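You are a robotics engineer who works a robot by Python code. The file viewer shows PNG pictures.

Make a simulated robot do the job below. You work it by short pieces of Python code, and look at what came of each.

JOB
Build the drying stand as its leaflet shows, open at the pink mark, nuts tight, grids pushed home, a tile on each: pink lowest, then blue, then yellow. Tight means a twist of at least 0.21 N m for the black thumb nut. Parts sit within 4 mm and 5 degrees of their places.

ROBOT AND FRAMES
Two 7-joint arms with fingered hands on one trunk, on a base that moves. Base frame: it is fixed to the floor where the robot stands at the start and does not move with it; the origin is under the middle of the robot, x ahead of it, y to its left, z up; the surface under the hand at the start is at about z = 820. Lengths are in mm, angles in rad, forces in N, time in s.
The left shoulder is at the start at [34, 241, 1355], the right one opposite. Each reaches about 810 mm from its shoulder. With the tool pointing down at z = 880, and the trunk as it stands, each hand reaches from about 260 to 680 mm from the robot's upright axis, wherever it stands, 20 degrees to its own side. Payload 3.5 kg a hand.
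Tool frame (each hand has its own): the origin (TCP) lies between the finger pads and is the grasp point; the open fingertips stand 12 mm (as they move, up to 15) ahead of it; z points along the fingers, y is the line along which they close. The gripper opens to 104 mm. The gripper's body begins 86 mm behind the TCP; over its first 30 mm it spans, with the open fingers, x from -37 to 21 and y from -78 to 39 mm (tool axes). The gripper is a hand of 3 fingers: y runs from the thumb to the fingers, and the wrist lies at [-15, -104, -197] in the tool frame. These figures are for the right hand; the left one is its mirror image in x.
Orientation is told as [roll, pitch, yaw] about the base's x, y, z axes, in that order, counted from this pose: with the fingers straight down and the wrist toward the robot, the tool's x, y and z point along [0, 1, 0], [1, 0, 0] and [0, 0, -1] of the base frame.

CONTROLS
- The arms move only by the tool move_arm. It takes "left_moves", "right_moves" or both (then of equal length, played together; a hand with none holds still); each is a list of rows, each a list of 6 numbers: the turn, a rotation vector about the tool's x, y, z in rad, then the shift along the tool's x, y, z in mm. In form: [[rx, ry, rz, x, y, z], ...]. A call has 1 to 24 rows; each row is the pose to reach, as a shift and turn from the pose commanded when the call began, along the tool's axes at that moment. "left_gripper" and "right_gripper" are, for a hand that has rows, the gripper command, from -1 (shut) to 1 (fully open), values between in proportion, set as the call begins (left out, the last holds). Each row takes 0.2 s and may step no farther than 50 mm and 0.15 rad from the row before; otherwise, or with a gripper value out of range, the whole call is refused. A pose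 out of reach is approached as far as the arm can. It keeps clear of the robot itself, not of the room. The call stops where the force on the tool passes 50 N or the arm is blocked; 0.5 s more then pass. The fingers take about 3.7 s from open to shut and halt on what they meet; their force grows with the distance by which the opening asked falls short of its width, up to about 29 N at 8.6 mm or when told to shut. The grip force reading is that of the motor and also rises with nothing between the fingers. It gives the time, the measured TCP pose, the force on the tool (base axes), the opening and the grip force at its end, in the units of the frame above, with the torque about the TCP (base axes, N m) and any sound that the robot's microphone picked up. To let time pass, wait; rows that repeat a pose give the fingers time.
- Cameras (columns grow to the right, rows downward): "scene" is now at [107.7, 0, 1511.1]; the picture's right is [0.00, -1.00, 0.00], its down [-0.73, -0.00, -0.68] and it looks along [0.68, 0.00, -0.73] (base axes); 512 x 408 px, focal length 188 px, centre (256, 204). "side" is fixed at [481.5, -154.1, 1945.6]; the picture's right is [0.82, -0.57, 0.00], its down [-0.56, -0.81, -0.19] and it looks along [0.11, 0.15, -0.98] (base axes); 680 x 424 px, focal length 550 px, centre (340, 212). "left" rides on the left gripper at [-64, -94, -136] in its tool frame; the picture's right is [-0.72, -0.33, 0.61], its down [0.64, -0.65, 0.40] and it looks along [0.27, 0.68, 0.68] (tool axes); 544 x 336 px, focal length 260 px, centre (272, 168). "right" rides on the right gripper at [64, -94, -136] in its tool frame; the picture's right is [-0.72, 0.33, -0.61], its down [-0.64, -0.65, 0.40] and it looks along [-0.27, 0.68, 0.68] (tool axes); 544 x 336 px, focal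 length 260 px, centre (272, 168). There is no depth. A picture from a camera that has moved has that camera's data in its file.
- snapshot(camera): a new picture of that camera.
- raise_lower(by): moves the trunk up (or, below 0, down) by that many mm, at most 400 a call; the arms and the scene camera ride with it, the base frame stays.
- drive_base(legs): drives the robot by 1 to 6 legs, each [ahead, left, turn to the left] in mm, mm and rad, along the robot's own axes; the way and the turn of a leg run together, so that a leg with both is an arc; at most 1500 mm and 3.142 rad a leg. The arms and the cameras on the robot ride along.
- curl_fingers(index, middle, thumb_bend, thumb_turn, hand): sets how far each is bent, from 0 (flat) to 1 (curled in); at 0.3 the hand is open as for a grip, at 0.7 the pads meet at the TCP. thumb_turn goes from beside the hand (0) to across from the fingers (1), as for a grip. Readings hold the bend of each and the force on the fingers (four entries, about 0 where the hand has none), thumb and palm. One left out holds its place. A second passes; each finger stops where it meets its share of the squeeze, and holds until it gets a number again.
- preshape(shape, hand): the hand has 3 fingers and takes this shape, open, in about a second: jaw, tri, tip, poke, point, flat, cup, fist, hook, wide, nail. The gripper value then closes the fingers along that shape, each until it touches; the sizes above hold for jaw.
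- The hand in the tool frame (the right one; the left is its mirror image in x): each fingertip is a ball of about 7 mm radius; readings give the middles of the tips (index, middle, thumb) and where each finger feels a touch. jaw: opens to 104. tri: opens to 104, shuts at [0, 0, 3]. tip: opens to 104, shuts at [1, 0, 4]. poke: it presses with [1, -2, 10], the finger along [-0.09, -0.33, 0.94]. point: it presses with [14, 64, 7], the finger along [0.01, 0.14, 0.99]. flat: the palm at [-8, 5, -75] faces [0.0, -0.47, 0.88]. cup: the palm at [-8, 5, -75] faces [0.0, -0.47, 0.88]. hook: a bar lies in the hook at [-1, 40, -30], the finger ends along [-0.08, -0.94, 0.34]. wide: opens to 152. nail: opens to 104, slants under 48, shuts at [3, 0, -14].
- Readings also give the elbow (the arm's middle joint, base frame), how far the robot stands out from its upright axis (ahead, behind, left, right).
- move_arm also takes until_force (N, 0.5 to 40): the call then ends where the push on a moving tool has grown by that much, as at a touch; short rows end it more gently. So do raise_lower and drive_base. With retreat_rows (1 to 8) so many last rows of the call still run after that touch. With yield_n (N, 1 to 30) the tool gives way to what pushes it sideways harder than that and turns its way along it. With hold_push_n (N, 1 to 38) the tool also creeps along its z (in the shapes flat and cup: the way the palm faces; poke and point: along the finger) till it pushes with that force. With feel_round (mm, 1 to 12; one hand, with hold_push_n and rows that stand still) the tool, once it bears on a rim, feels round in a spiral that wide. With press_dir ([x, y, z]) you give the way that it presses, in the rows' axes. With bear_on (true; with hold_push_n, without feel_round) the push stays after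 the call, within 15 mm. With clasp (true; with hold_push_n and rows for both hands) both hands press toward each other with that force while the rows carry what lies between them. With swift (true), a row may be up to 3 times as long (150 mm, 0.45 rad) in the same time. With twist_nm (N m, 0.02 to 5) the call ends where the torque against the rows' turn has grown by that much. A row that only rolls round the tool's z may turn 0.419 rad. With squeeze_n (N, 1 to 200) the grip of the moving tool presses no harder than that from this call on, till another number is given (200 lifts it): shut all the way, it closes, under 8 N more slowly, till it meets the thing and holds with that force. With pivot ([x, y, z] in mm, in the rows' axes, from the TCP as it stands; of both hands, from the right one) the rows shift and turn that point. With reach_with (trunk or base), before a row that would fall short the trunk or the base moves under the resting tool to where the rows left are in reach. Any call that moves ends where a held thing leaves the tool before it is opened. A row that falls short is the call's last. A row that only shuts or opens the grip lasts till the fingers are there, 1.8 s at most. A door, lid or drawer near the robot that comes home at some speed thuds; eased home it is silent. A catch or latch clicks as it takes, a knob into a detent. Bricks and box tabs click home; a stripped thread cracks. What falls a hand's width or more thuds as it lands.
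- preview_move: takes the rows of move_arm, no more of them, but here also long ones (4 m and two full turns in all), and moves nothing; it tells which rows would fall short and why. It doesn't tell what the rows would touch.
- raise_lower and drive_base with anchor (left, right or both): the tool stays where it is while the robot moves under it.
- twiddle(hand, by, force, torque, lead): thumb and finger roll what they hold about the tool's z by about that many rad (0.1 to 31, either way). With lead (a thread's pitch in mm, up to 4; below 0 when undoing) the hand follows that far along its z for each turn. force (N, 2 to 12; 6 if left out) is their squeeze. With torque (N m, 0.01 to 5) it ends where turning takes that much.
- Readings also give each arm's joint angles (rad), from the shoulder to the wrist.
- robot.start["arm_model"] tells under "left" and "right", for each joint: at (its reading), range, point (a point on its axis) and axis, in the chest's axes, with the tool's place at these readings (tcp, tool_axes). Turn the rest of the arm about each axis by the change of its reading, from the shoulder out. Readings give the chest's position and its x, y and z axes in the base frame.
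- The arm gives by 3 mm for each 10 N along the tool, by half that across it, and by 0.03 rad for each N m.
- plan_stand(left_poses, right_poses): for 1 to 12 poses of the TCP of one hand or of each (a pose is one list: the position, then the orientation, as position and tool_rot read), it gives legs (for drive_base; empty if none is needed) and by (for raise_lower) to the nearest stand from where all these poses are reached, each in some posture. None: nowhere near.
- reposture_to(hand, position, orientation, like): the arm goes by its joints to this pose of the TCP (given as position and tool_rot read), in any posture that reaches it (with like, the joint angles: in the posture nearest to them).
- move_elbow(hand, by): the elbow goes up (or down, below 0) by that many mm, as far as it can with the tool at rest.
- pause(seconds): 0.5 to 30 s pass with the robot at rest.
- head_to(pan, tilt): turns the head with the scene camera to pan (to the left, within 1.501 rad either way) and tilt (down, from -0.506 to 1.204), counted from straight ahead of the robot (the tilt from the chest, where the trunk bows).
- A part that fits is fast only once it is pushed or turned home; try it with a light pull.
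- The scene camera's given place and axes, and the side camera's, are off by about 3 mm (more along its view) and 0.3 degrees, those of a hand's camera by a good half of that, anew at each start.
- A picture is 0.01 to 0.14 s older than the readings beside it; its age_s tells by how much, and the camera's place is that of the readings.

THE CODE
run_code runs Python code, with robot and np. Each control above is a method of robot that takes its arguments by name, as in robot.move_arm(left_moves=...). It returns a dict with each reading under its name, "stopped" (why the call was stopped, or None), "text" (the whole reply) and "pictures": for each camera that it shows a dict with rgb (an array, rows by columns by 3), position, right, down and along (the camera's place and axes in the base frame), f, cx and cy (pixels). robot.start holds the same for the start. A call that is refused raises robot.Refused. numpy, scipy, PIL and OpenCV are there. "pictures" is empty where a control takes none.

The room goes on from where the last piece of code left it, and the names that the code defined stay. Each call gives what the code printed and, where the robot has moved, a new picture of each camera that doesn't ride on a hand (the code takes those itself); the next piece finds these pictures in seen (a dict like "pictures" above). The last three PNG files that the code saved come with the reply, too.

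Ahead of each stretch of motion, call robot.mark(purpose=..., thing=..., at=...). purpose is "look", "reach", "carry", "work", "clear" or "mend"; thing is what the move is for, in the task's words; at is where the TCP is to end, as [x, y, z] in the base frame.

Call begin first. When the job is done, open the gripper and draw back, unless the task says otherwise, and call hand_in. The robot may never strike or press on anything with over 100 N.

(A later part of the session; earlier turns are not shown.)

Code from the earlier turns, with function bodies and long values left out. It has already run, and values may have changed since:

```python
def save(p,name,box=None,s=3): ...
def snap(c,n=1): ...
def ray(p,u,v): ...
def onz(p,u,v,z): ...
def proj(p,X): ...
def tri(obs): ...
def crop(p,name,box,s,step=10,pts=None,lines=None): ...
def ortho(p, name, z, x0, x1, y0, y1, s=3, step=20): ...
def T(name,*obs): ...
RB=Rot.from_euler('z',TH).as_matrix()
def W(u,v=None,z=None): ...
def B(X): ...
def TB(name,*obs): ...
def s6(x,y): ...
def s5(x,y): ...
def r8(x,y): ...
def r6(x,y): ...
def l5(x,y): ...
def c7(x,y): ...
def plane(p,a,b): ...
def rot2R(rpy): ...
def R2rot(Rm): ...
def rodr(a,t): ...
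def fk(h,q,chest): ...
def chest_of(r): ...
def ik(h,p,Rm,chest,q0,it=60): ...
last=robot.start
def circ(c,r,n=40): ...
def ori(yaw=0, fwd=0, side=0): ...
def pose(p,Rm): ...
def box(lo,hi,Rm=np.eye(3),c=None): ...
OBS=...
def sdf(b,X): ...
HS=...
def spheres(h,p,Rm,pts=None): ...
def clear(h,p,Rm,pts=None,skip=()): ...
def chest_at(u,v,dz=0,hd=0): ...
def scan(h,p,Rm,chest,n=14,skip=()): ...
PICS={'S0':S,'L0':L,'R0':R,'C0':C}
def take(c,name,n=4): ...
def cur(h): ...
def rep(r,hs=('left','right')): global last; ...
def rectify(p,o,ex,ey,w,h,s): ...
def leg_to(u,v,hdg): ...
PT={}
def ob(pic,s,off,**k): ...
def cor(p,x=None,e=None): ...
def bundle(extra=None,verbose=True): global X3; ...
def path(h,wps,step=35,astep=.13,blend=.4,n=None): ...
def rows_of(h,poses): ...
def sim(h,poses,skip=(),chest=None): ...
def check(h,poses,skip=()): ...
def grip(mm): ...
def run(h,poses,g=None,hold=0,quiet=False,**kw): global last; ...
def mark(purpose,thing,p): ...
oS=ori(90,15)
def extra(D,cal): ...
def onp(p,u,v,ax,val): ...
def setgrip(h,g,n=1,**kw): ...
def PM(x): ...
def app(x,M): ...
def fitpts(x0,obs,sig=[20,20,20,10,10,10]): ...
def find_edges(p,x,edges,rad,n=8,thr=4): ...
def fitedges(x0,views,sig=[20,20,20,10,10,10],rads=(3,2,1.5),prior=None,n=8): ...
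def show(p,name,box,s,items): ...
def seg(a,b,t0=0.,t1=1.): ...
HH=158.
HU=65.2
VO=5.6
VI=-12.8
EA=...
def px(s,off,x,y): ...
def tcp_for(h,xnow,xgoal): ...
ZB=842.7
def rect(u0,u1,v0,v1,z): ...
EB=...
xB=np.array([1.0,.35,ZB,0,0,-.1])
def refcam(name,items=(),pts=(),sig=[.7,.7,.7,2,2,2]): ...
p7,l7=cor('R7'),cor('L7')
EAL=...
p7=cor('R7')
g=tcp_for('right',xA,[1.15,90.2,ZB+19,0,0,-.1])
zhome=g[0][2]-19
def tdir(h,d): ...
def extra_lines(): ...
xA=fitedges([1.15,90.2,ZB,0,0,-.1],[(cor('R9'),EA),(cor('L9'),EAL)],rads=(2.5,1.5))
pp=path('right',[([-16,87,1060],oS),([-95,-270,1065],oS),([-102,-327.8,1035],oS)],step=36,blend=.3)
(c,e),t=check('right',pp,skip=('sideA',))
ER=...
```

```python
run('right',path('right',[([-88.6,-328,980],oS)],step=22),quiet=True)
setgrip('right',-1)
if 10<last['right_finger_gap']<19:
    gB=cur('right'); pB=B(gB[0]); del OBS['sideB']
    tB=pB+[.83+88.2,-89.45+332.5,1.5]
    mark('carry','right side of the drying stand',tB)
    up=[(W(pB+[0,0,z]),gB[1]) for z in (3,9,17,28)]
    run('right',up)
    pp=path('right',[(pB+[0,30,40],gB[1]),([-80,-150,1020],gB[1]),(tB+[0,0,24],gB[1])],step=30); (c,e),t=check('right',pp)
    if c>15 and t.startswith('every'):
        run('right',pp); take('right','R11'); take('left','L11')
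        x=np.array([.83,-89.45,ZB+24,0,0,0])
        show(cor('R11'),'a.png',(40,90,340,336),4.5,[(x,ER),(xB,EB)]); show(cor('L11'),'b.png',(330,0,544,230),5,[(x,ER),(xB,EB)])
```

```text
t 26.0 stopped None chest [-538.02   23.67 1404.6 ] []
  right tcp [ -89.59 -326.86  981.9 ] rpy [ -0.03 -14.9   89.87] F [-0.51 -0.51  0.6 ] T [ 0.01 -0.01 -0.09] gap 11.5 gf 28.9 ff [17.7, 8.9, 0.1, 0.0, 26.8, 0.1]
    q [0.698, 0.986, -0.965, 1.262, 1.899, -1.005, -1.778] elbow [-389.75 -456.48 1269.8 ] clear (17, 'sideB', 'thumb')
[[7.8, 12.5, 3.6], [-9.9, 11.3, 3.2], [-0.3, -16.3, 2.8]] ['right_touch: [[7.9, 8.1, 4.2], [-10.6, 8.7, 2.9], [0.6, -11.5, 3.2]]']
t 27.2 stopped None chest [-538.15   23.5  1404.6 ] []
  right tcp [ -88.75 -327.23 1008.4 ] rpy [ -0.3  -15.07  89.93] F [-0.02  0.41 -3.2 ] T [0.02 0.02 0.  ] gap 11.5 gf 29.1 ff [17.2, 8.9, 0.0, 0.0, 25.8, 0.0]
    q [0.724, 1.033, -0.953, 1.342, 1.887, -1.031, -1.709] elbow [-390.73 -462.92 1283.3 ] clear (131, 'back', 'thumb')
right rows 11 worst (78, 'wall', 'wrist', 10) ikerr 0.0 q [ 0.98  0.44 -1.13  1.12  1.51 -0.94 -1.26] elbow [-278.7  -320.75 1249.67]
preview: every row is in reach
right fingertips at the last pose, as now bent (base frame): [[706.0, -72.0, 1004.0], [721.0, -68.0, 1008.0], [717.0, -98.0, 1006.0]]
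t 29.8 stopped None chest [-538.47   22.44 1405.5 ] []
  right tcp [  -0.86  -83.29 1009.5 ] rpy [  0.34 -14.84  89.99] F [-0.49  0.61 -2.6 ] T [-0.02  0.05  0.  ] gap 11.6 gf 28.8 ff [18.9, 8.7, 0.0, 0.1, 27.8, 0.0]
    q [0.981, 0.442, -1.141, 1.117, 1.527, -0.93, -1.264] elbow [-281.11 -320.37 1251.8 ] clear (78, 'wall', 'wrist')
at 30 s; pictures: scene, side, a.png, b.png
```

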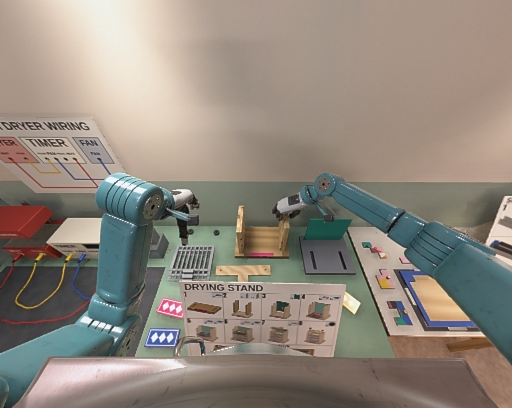

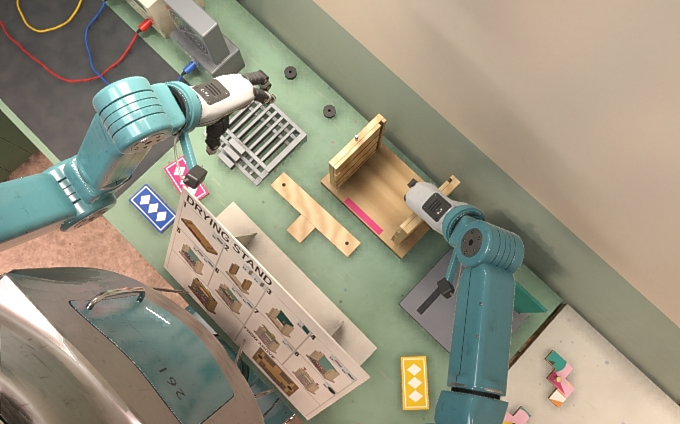

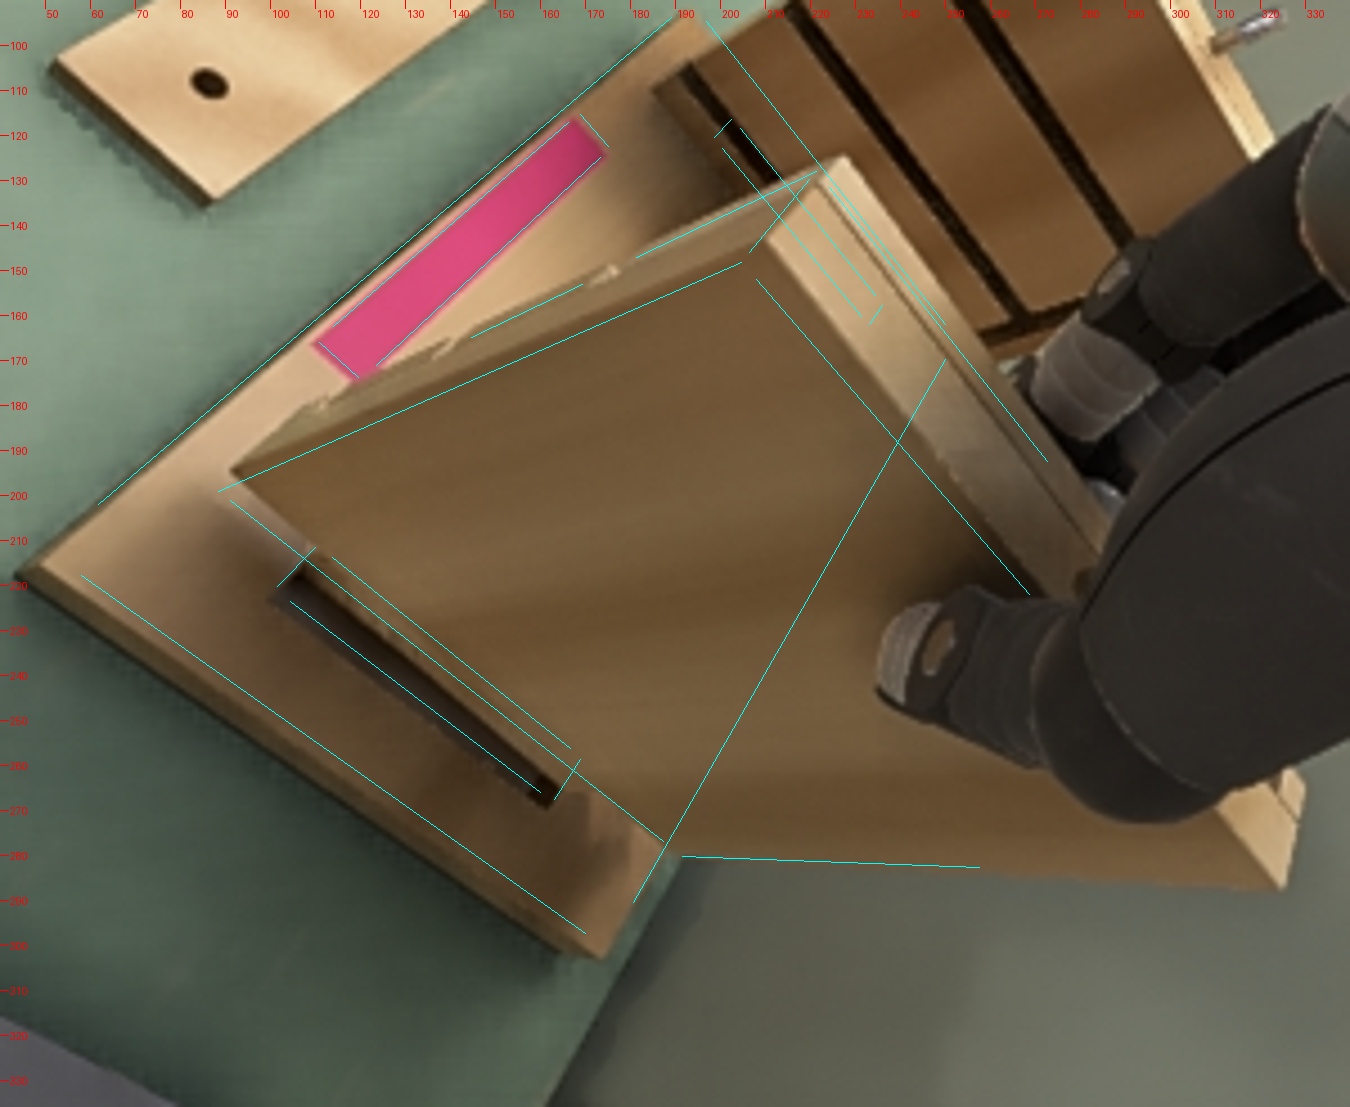

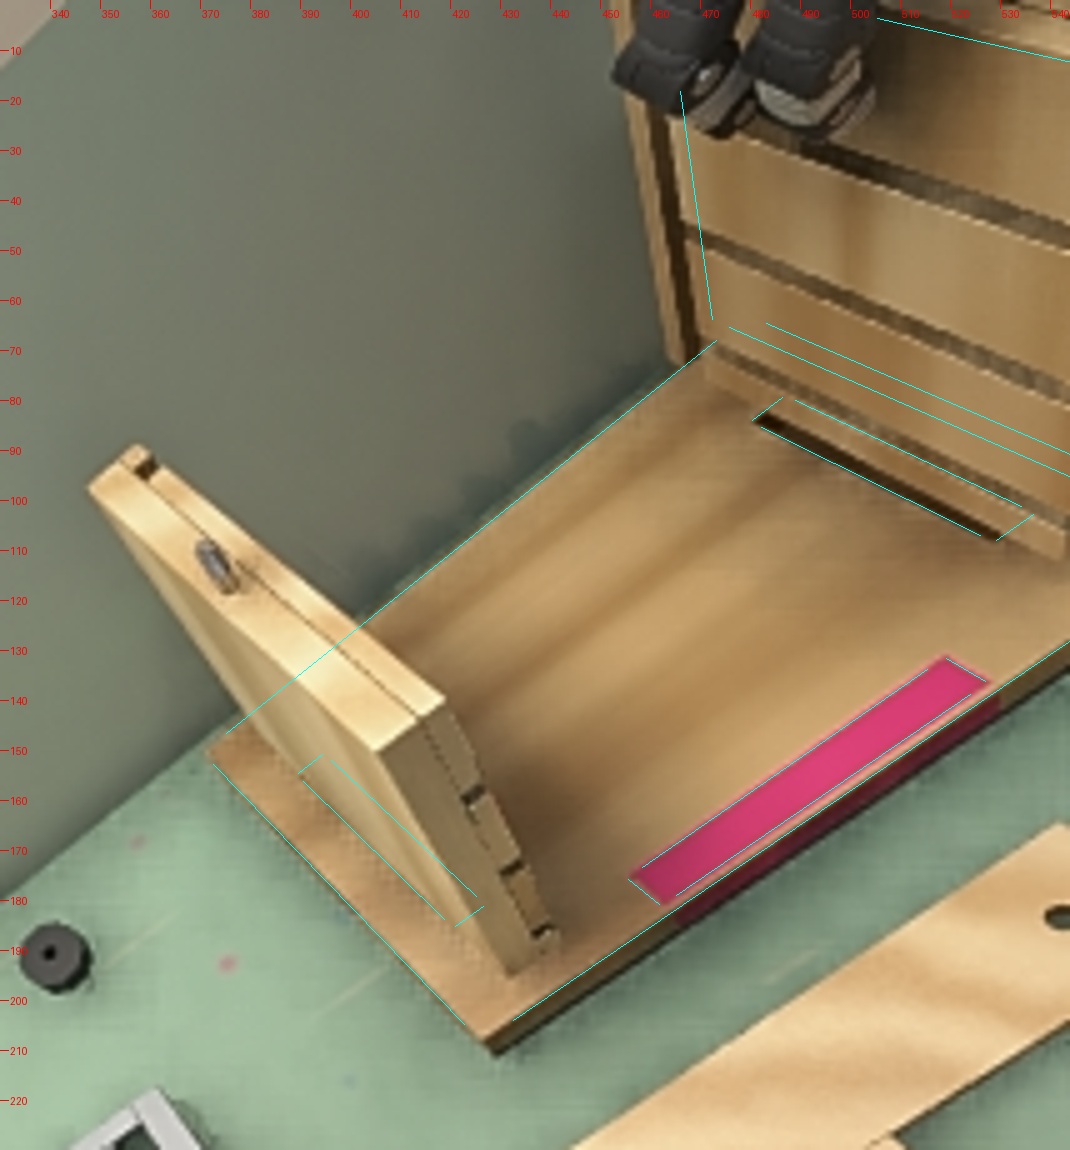

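```python
ob('R11',4.5,(40,90),bFR=(36,565),bBR=(601,960),pFL=(575,117),pBL=(609,153),pFR=(310,344),hR=(209,83),tBR=(216,203),rBR=(547,810),rFR=(267,601))
pts=[(X3[n],PT[n]['R11']) for n in PT if 'R11' in PT[n]]
refcam('R11',[],pts,sig=[1,1,1,3,3,3])
refcam('R11',[(xB,[EB[0],EB[3],EB[8],EB[13],EB[14],EB[15]])],pts,sig=[1,1,1,3,3,3])
refcam('L11',[(xB,[EB[2],seg(*EB[1],0.1,.6),EB[10]]+EB[12:])],[(X3['n1'],px(5,(330,0),49,954)),(X3['dot'],px(5,(330,0),227,964))])
p,l=cor('R11'),cor('L11')
o1=[(p,m,px(4.5,(40,90),*a)) for m,a in [([-HU,-VI,HH],(844,153)),([-HU,-VO,HH],(765,236)),([-HU,-VO,0],(228,470)),([HU,-VO,HH],(1285,890))]]
o2=[(l,m,px(5,(330,0),*a)) for m,a in [([-HU,-VI,0],(1063,562)),([HU,-VI,0],(667,358))]]
x=fitpts([.83,-89.45,ZB+24,0,0,0],o1);x=fitpts([.83,-89.45,ZB+24,0,0,0],o1+o2)
ER2=ER[:3]+[seg([-HU,-VO,0],[-42,-VO,0]),seg([HU,-VO,0],[HU,-VO,HH],0.05,.95)]+ER[5:]
xR=fitedges(x,[(p,ER2),(l,[seg([HU,-VI,0],[HU,-VI,100])])],rads=(2,1.5))
show(p,'a.png',(40,90,340,336),4.5,[(xR,ER2),(xB,EB)]); crop(p,'b.png',(80,185,200,295),11)
```

```text
cam R11 [ 0.33 -1.67  1.33  0.26  0.7   0.02] n 0 rms 0.71
cam R11 [ 0.37 -2.19  1.27  0.37  0.18 -0.98] n 40 rms 0.5
cam L11 [ 0.06 -0.07  0.86 -1.01 -0.69  0.16] n 52 rms 0.9
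pts fit [ -1.83 -86.42 869.99   0.29   0.43  -1.85] sd [0.35 0.38 0.37 0.18 0.11 0.21] res [-0.2 -0.4  0.2  0.3  0.1  0.1 -0.1  0.1]
pts fit [ -1.84 -86.4  870.02   0.31   0.43  -1.82] sd [0.26 0.28 0.32 0.16 0.09 0.17] res [-0.2 -0.4  0.2  0.3  0.1  0.1 -0.1  0.   0.1  0.2  0.  -0.1]
edge fit [ -2.31 -86.59 870.24   0.42   0.63  -1.71] sd [0.19 0.12 0.43 0.12 0.08 0.14] n 70 rms 0.32
at 30 s; pictures: a.png, b.png
```

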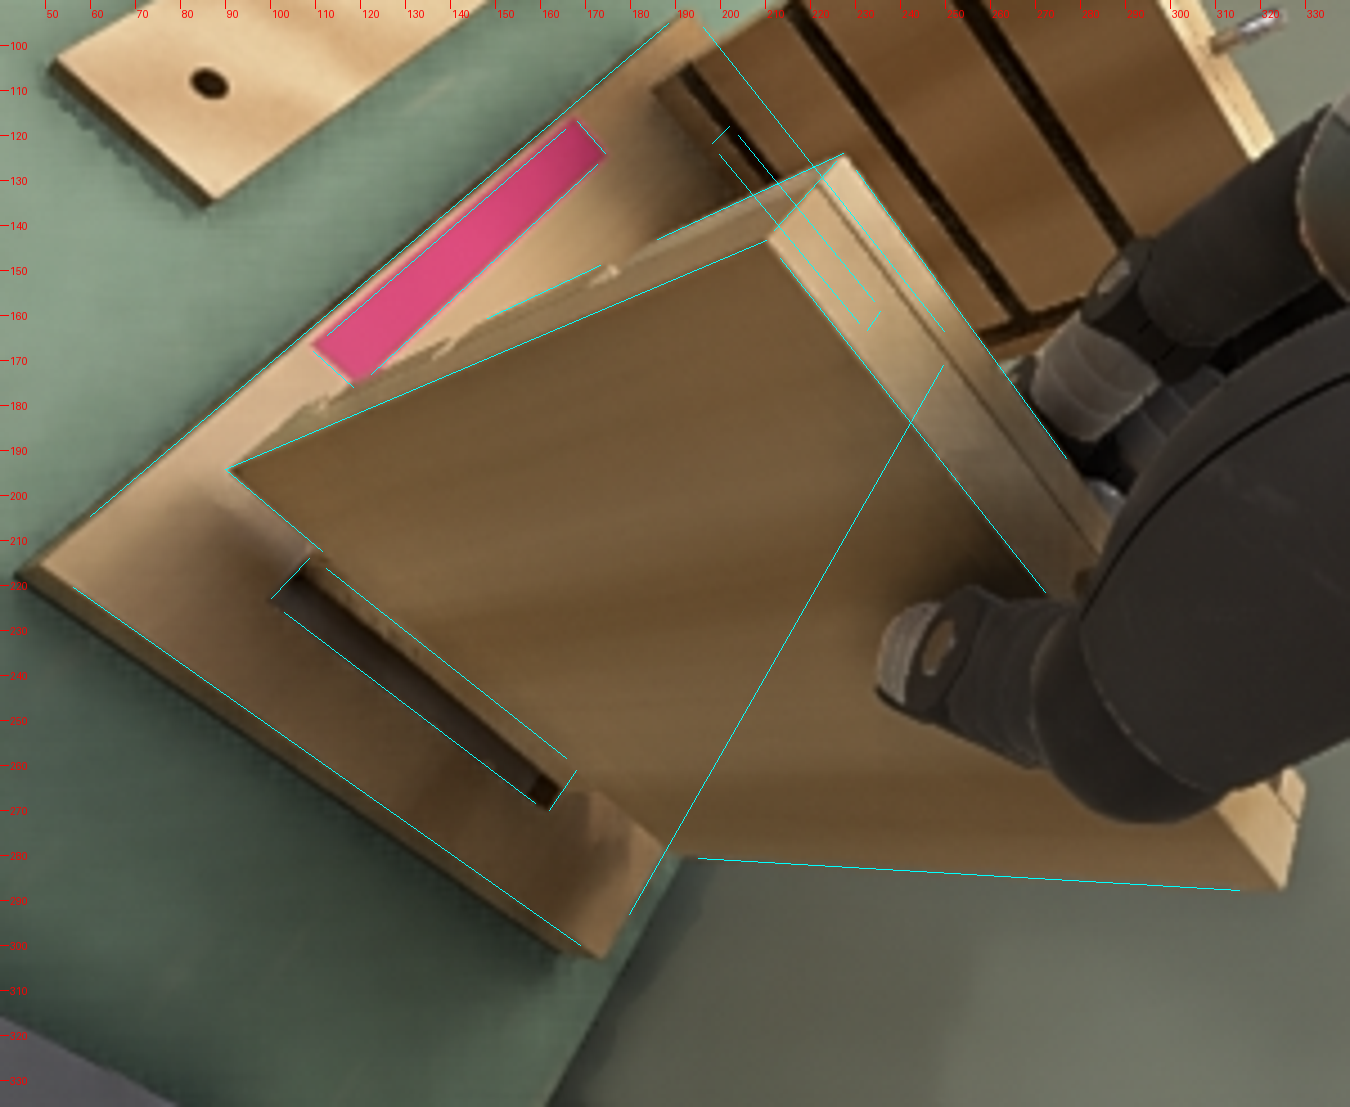

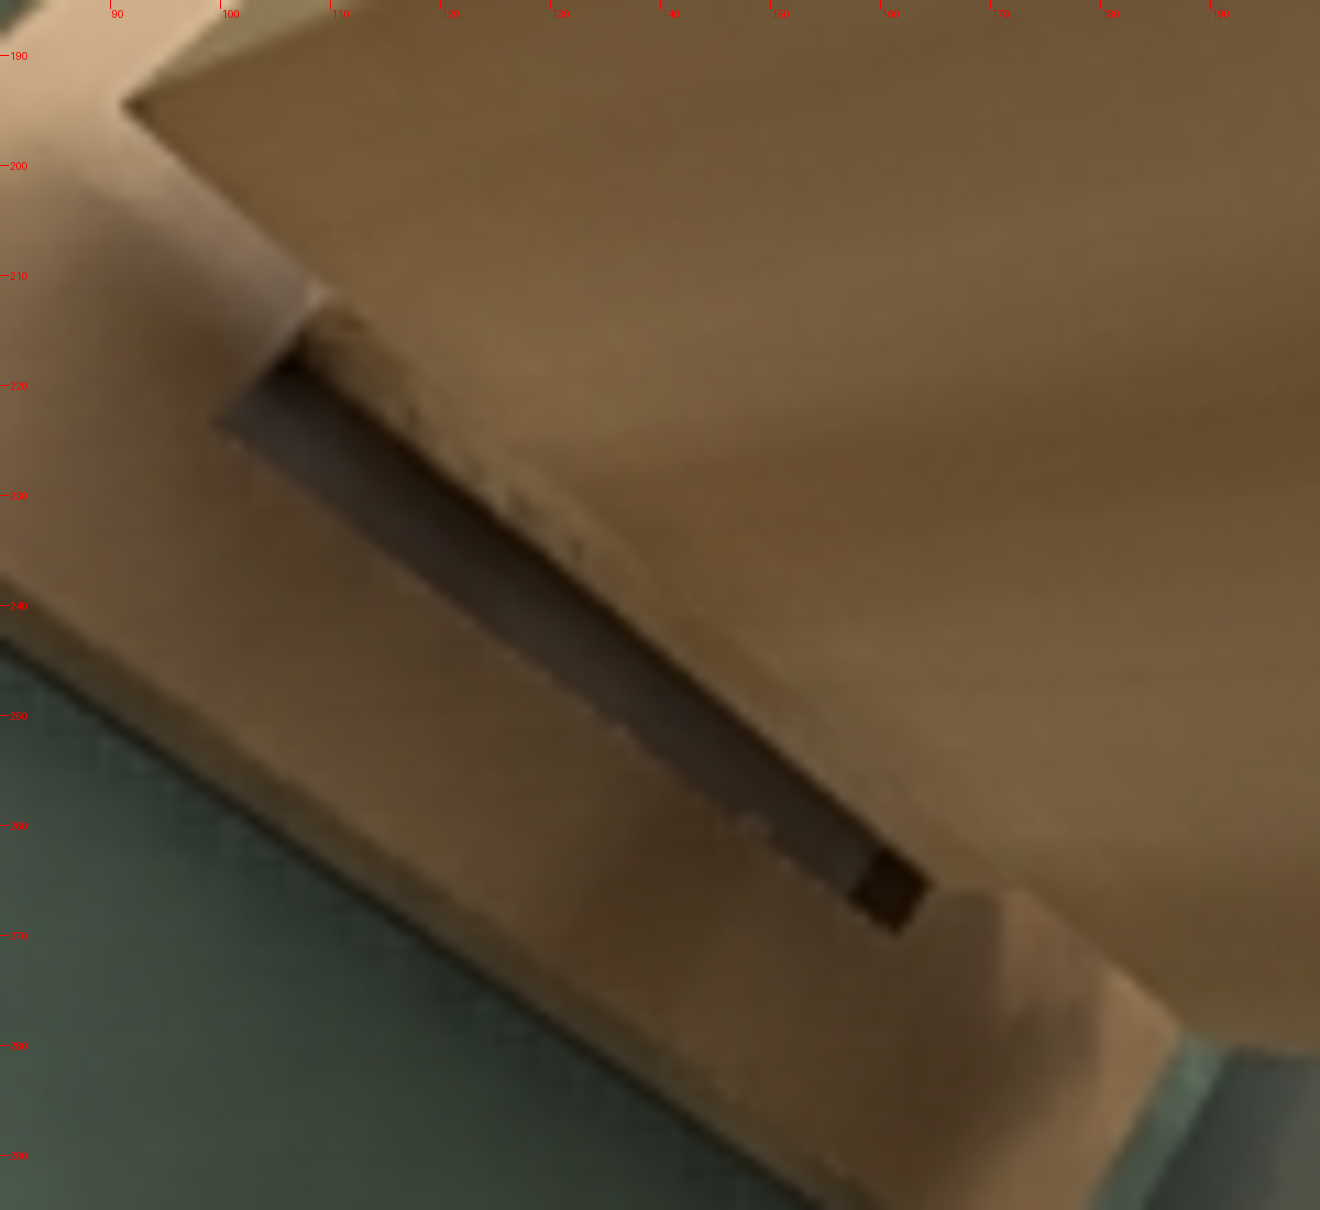

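```python
g=tcp_for('right',(xR+x)/2,[.83,-89.5,ZB+21,0,0,-.1]); zhome=g[0][2]-20.3; print(g[0],zhome)
run('right',[(W(g[0]-[0,0,d]),g[1]) for d in (0,3,6,9,12,15,18,21,24)],until_force=5)
if abs(last['right_position'][2]-zhome)<3:
    mark('work','right side of the drying stand',[g[0][0],g[0][1],zhome])
    rep(robot.move_arm(right_moves=[[0,0,0,0,0,0]]*3,hold_push_n=10,press_dir=tdir('right',[0,0,-1])),('right',)); extra_lines()
take('right','R12');take('left','L12')
refcam('R12',[(xB,[EB[0],EB[3],EB[13],EB[14],EB[15]])],sig=[1,1,1,3,3,3])
xR=fitedges([.83,-89.5,ZB+.7,0,0,-.1],[(cor('R12'),ER2)],rads=(2.5,1.5))
show(cor('R12'),'a.png',(40,90,340,336),4,[(xR,ER2),(xB,EB)]);crop(cor('L12'),'b.png',(330,0,544,230),5)
```

```text
[   0.64  -85.4  1003.05] 982.7513389147919
t 32.4 stopped stopped in row 9 (right hand): the force on the tool changed by as much as was asked; the commanded pose now lies on the row's line, as far along as the tool got chest [-538.55   22.55 1405.4 ] []
  right tcp [  0.06 -84.8  982.8 ] rpy [  0.24 -15.24  91.77] F [ 0.26 -0.76 -1.5 ] T [0.   0.02 0.  ] gap 11.5 gf 29.2 ff [18.6, 9.2, 0.0, 0.0, 27.7, 0.0]
    q [0.951, 0.396, -1.129, 1.014, 1.546, -0.918, -1.386] elbow [-281.27 -311.46 1243.5 ] clear (75, 'wall', 'wrist')
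t 33.1 stopped None chest [-538.8    23.83 1405.9 ] []
  right tcp [  0.22 -84.52 982.3 ] rpy [  0.46 -15.52  91.71] F [-1.18 -0.28  6.8 ] T [-0.03  0.01  0.  ] gap 11.6 gf 28.8 ff [18.7, 9.5, 0.2, 0.0, 29.1, 0.0]
    q [0.949, 0.393, -1.126, 1.005, 1.548, -0.916, -1.396] elbow [-282.08 -307.84 1242.5 ] clear (76, 'wall', 'wrist')
['left_mean force: [0.02, 0.06, 0.24]', 'right_mean force: [-1.36, -1.14, 4.15]', 'right_touch: [[6.8, 8.1, 3.5], [-10.1, 8.3, 3.0], [0.1, -9.9, 3.4]]', "right joints allow a turn about the tool's z of: [2.443, -0.524]"]
cam R12 [-0.25 -0.82  1.57  2.03 -0.62 -1.46] n 35 rms 0.39
edge fit [  0.64 -88.88 843.23  -0.1    0.08   0.84] sd [0.2  0.14 0.46 0.12 0.08 0.14] n 64 rms 0.31
at 33 s; pictures: scene, side, a.png, b.png
```

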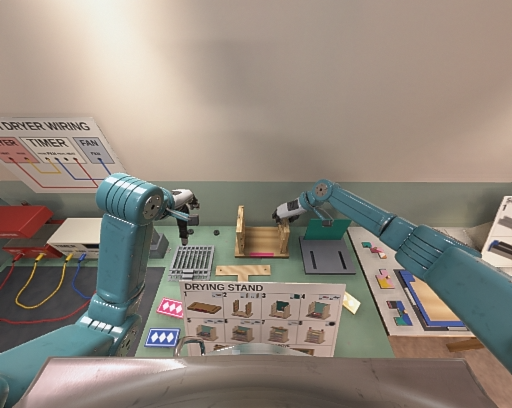

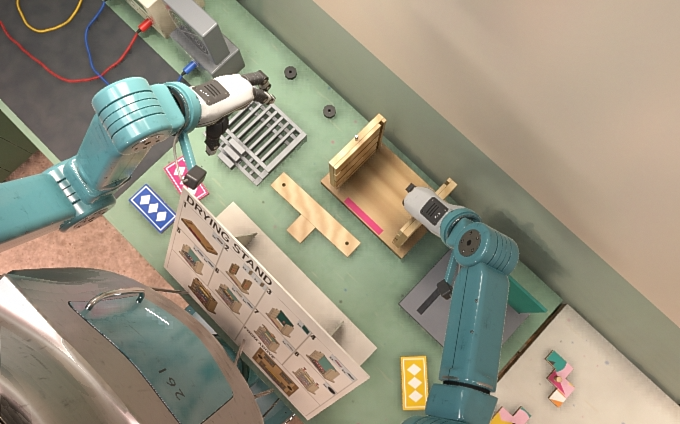

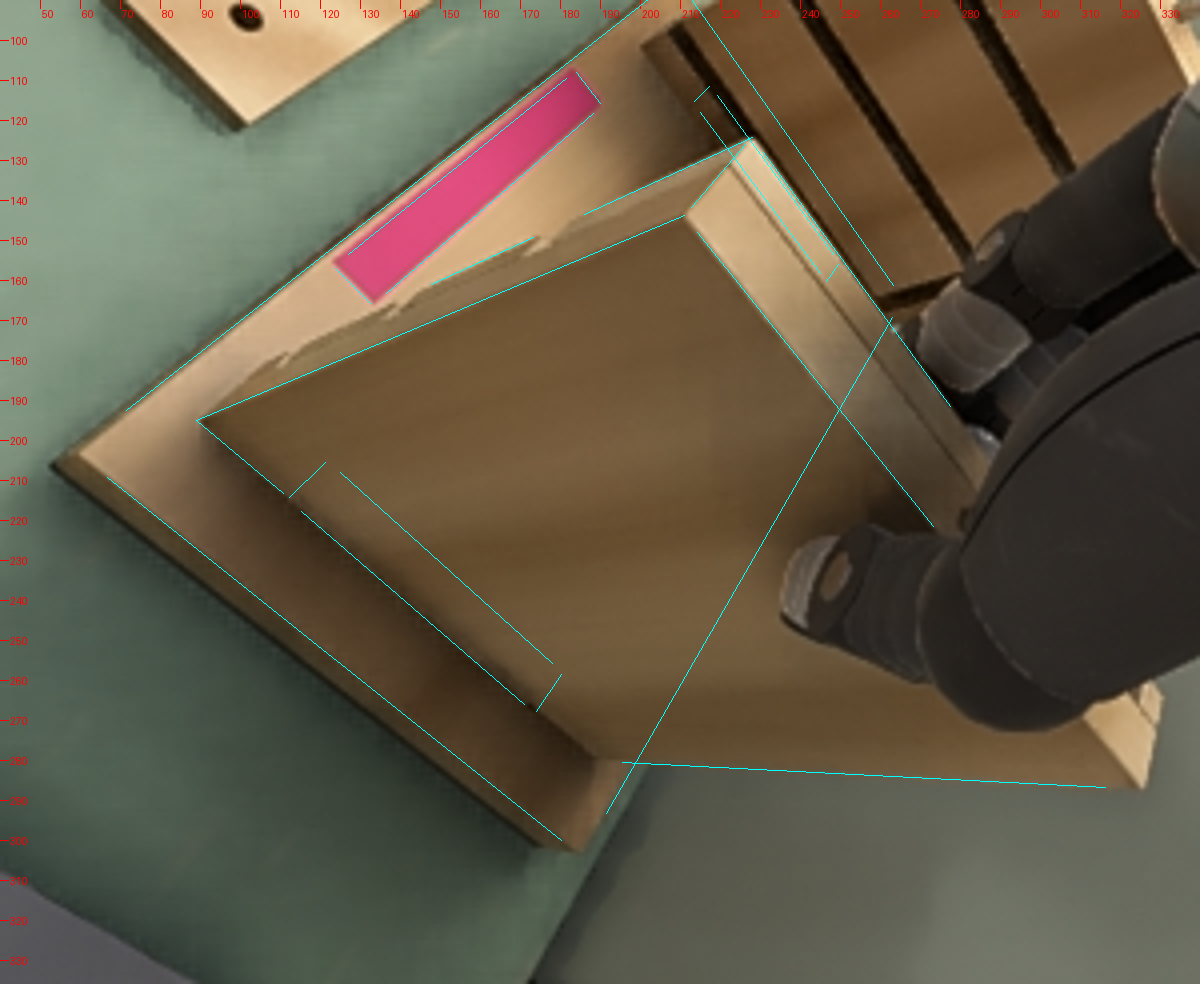

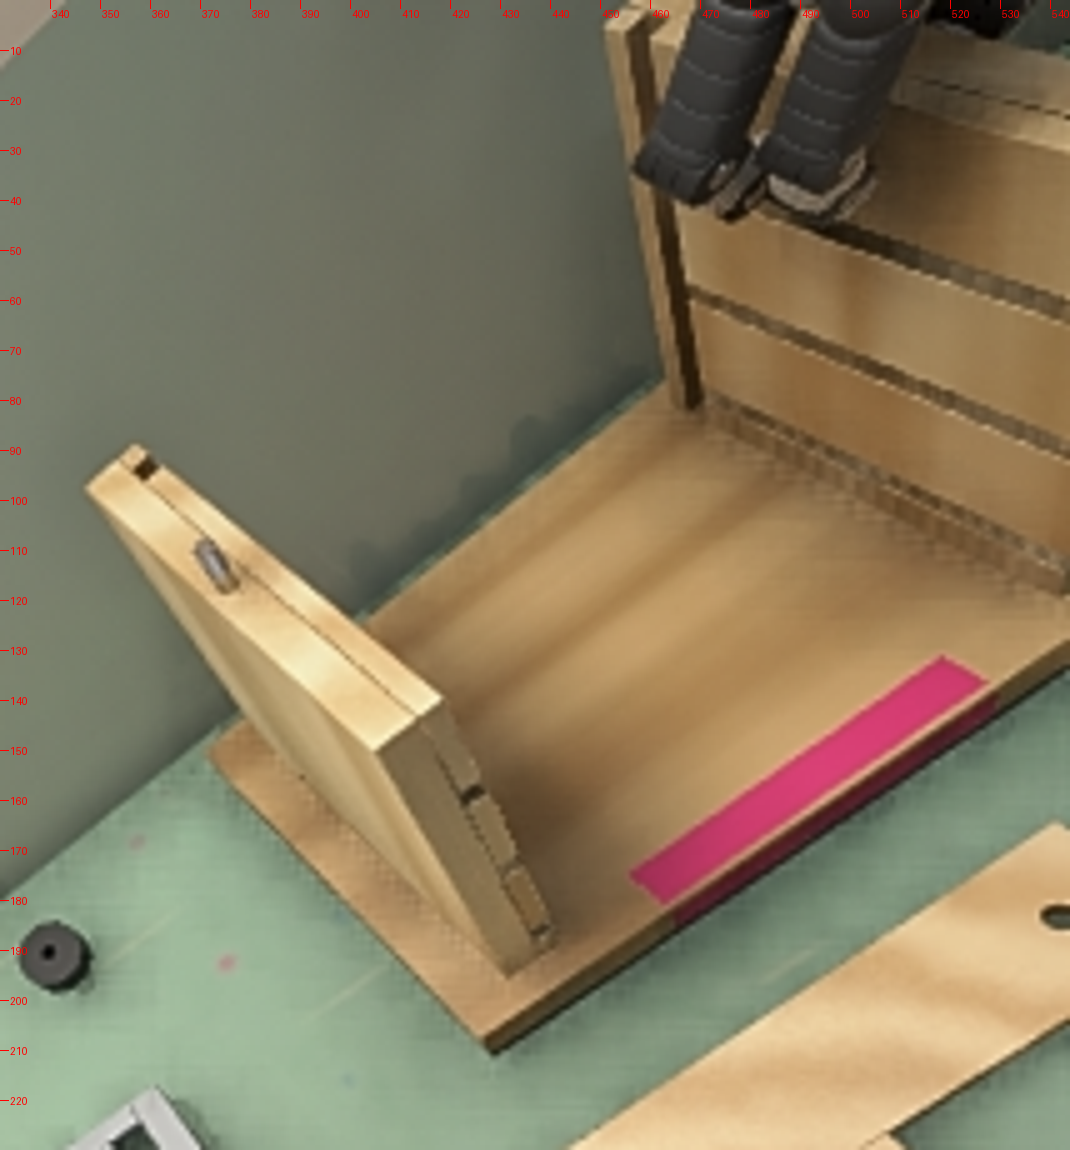

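```python
OBS['sideB']=box([-65,-97,843],[67,-76,1022])
X,e=tri([(cor('R7'),*px(5,(40,110),1230,193)),(cor('L7'),*px(7,(330,60),220,495))]); t=PICS['R7']['tcp']; print('PIP',t[1].T@(X-t[0]),e)
o,n=plane(cor('S0'),(368.5,50),(460,132))
for k,a in [('L0',(242,0)),('L0',(167,102)),('R0',(334,0)),('R0',(437,119)),('R2',(540/2.5,0)),('R2',(815/2.5,290/2.5)),('L2',(858/2.5,0)),('L2',(565/2.5,300/2.5))]:
    q,d=ray(cor(k),*a); t=((o-q)@n)/(d@n); print('wall',B(q+t*d), B(onz(cor(k),*a,1100)))
p=cor('R10')
print('kTL',X3['kTL'],'kTR',TB('kTR',(p,962/3.5,1143/3.5),(cor('S0'),*px(6,(380,220),988,552))),TB('kTRb',(p,973/3.5,1148/3.5),(cor('S0'),*px(6,(380,220),1004,545))))
print([onp(cor('R2'),*px(6,(110,170),*a),2,984) for a in [(781,92),(789,76),(1015,296),(1025,272)]])
print('groove',[onp(cor('R5'),*px(6,(80,110),*a),2,999.3) for a in [(1436,964),(1462,1000),(1493,1031),(1468,945),(1445,918),(775,198),(818,151)]])
crop(cor('R10'),'a.png',(160,185,310,336),7)
```

```text
PIP [ 18.58  29.78 -34.48] [array([0.8, 0.4]), array([0.3, 0.4])]
wall [ 101.37   70.28 1101.02] [ 104.68   69.43 1100.  ]
wall [ 102.57  274.06 1099.48] [ 100.91  273.75 1100.  ]
wall [ 100.68 -168.09 1101.08] [ 105.29 -169.13 1100.  ]
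wall [ 101.51 -494.28 1096.77] [  88.17 -482.18 1100.  ]
wall [ 101.14  -20.45 1100.96] [ 102.95  -19.92 1100.  ]
wall [ 100.74 -210.55 1100.64] [ 101.94 -210.95 1100.  ]
wall [ 101.08   26.9  1101.45] [ 103.61   26.05 1100.  ]
wall [ 101.55  247.83 1101.8 ] [ 104.71  248.84 1100.  ]
kTR [   9.36 -354.38  983.7 ] [array([-0.6, -2.2]), array([1.1, 0.2])]
kTRb [  12.92 -354.98  985.55] [array([-0.2, -0.9]), array([0.4, 0.1])]
kTL [   8.78 -188.84  983.98] kTR [   9.36 -354.38  983.7 ] [  12.92 -354.98  985.55]
[array([   9.29, -189.94,  984.  ]), array([  14.36, -189.65,  984.  ]), array([   6.98, -266.67,  984.  ]), array([  14.6 , -266.83,  984.  ])]
groove [array([ -39.45, -223.34,  999.3 ]), array([ -32.71, -223.81,  999.3 ]), array([ -24.88, -223.2 ,  999.3 ]), array([ -33.75, -217.56,  999.3 ]), array([ -39.62, -217.7 ,  999.3 ]), array([-154.29, -225.25,  999.3 ]), array([-154.02, -218.28,  999.3 ])]
at 33 s; pictures: a.png
```

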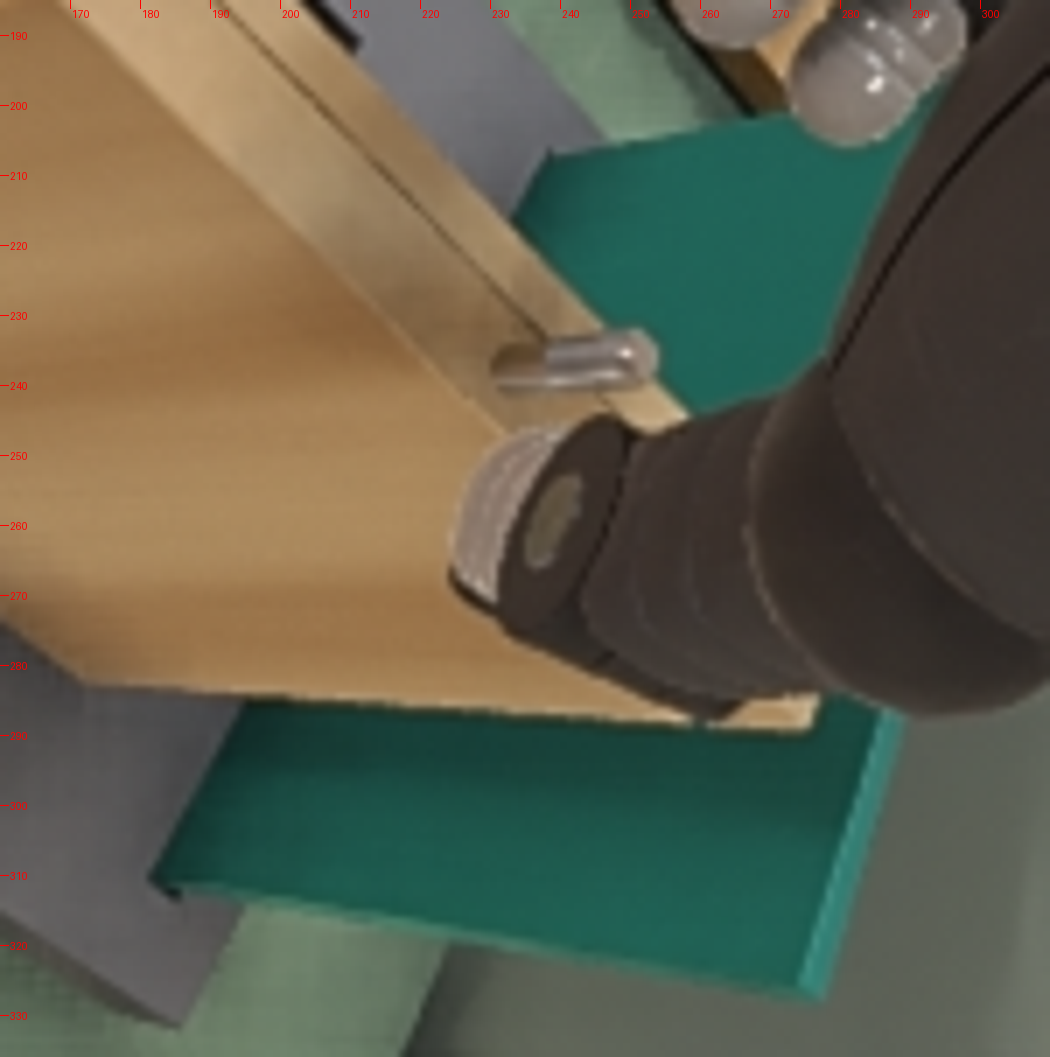

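```python
OBS['wall']=box([101,-2000,0],[300,2000,2500]); HS[5]=[-8,13,-88,28]
mark('clear','right side of the drying stand',[-16,-88,1055])
rep(robot.move_arm(right_moves=[tdir('right',[0,0,-.014])+tdir('right',[0,-.5,3])]*3,right_gripper=grip(38)),('right',))
oK=ori(0,5)
mark('reach','back panel of the drying stand',[11.5,-272,968])
pp=path('right',[([-16,-86,1062],oS),([-5,-245,1062],ori(15,7)),([8,-272,1012],oK)],step=30,blend=.3); (c,e),t=check('right',pp,skip=('sideB',))
if c>15 and t.startswith('every'):
    run('right',pp); take('right','R13'); take('left','L13'); take('side','S13'); take('scene','C13')
    KW=83.;KH=157.;KT=2.4
    EK=[seg([-KT,KW,15],[-KT,KW,KH]),seg([-KT,KW,KH],[-KT,-KW,KH]),seg([KT,KW,KH],[KT,-KW,KH]),seg([-KT,-KW,15],[-KT,-KW,KH])]
    xK=np.array([11.6,-272.2,827,0,0,0])
    show(cor('R13'),'a.png',(0,0,544,336),2.7,[(xK,EK),(xB,EB)]); print(last['right_fingertips'])
```

```text
t 34.2 stopped None chest [-540.14   23.79 1405.7 ] []
  right tcp [  0.12 -85.02 979.6 ] rpy [  0.32 -15.07  91.24] F [ 0.06  0.8  -0.9 ] T [-0.   -0.02  0.01] gap 32.3 gf 0.1 ff [0.1, 0.0, 0.1, 0.1, 0.0, 0.0]
    q [0.948, 0.391, -1.124, 1.002, 1.548, -0.916, -1.389] elbow [-282.08 -307.84 1242.5 ] clear (13, 'sideB', 'thumb')
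right rows 16 worst (60, 'wall', 'h3', 15) ikerr 0.0 q [ 0.69  0.77 -0.89  1.52  0.52 -0.9   0.73] elbow [-361.75 -410.98 1234.8 ]
preview: every row is in reach
right fingertips at the last pose, as now bent (base frame): [[780.0, -256.0, 1011.0], [783.0, -272.0, 1012.0], [734.0, -271.0, 1008.0]]
t 38.1 stopped None chest [-540.23   23.81 1406.  ] []
  right tcp [   7.12 -272.28 1013.5 ] rpy [-0.25 -5.1  -0.27] F [ 0.08 -0.12  0.  ] T [ 0.01 -0.02  0.  ] gap 39.1 gf 0.0 ff [0.0, 0.1, 0.0, 0.1, 0.1, 0.1]
    q [0.67, 0.771, -0.867, 1.536, 0.497, -0.916, 0.726] elbow [-365.19 -410.39 1231.9 ] clear (61, 'wall', 'h3')
[[6.8, 26.6, 4.5], [-10.9, 26.7, 2.9], [0.2, -27.4, 2.5]]
at 38 s; pictures: scene, side, a.png
```

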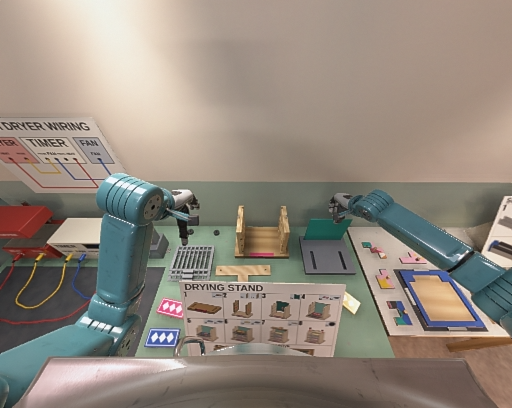

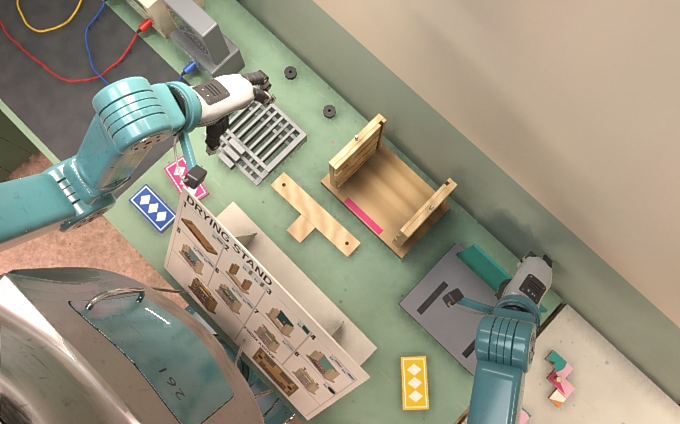

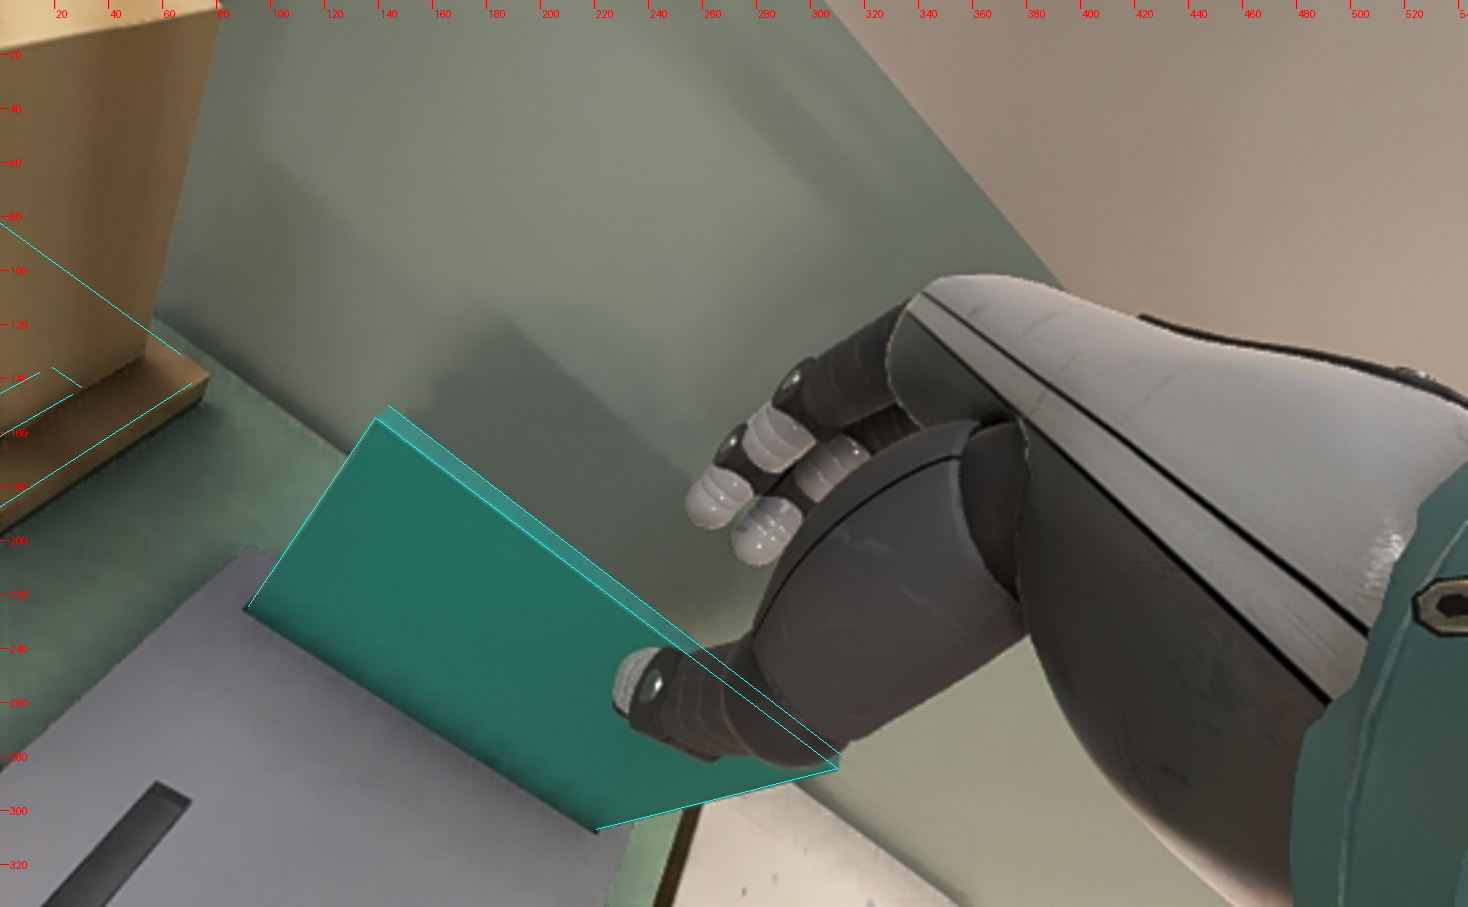

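```python
run('right',path('right',[([11.4,-272,968],oK)],step=22),quiet=True,g=grip(24))
setgrip('right',-1)
gK=cur('right'); pK=B(gK[0]); del OBS['back']
if last['right_finger forces'][4]>10:
    mark('carry','back panel of the drying stand',[54,0,984])
    up=[(W(pK+[u,0,z]),gK[1]) for u,z in ((0,3),(0,9),(0,20),(1,42),(5,75),(10,110),(15,145),(20,178),(22,195))]; (c,e),t=check('right',up)
    run('right',up); take('right','R14')
    EK=[seg([-KT,KW,0],[-KT,KW,KH],.03,.97),seg([KT,KW,KH],[KT,-KW,KH],.02,.35),seg([-KT,KW,0],[-KT,-KW,0],.03,.97),seg([-KT,-KW,0],[-KT,-KW,KH],.03,.8),seg([-KT,KW,KH],[-KT,-KW,KH],.02,.35)]
    xK=np.r_[xK[:3]+B(cur('right')[0])-pK,0,0,0]
    show(cor('R14'),'a.png',(0,0,544,336),2.7,[(xK,EK),(xB,EB)]); print(last['right_fingertips'])
```

```text
t 41.1 stopped None chest [-540.14   23.79 1406.  ] []
  right tcp [  11.72 -272.69  967.9 ] rpy [-0.25 -5.21 -0.22] F [-0.06 -0.29  0.5 ] T [ 0.02 -0.05 -0.02] gap 0.3 gf 29.2 ff [19.9, 8.0, 0.0, 0.1, 27.6, 0.0]
    q [0.635, 0.702, -0.883, 1.384, 0.447, -0.794, 0.712] elbow [-363.42 -392.29 1214.9 ] clear (45, 'back', 'thumb')
[[6.9, 6.0, 4.6], [-9.8, 8.1, 3.4], [0.2, -7.9, 3.1]] ['right_touch: [[6.0, 3.0, 3.4], [-10.5, 3.2, 2.5], [-0.3, -3.4, 2.7]]']
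right rows 9 worst (34, 'wall', 'h3', 8) ikerr 0.1 q [ 0.95  0.8  -0.8   1.63  0.72 -1.23  0.61] elbow [-327.2  -417.69 1286.03]
preview: every row is in reach
right fingertips at the last pose, as now bent (base frame): [[790.0, -254.0, 1158.0], [795.0, -270.0, 1160.0], [777.0, -264.0, 1159.0]]
t 43.3 stopped None chest [-540.14   23.79 1406.  ] []
  right tcp [  33.2  -272.88 1163.3 ] rpy [-0.05 -4.98  0.09] F [-0.9   0.59 -1.9 ] T [ 0.01 -0.03 -0.02] gap 0.3 gf 29.0 ff [19.8, 8.4, 0.1, 0.0, 28.0, 0.0]
    q [0.942, 0.801, -0.792, 1.63, 0.728, -1.234, 0.607] elbow [-327.49 -418.71 1285.4 ] clear (34, 'wall', 'h3')
[[6.4, 6.3, 5.4], [-9.8, 8.1, 3.4], [0.2, -7.9, 3.1]]
at 43 s; pictures: scene, side, a.png
```

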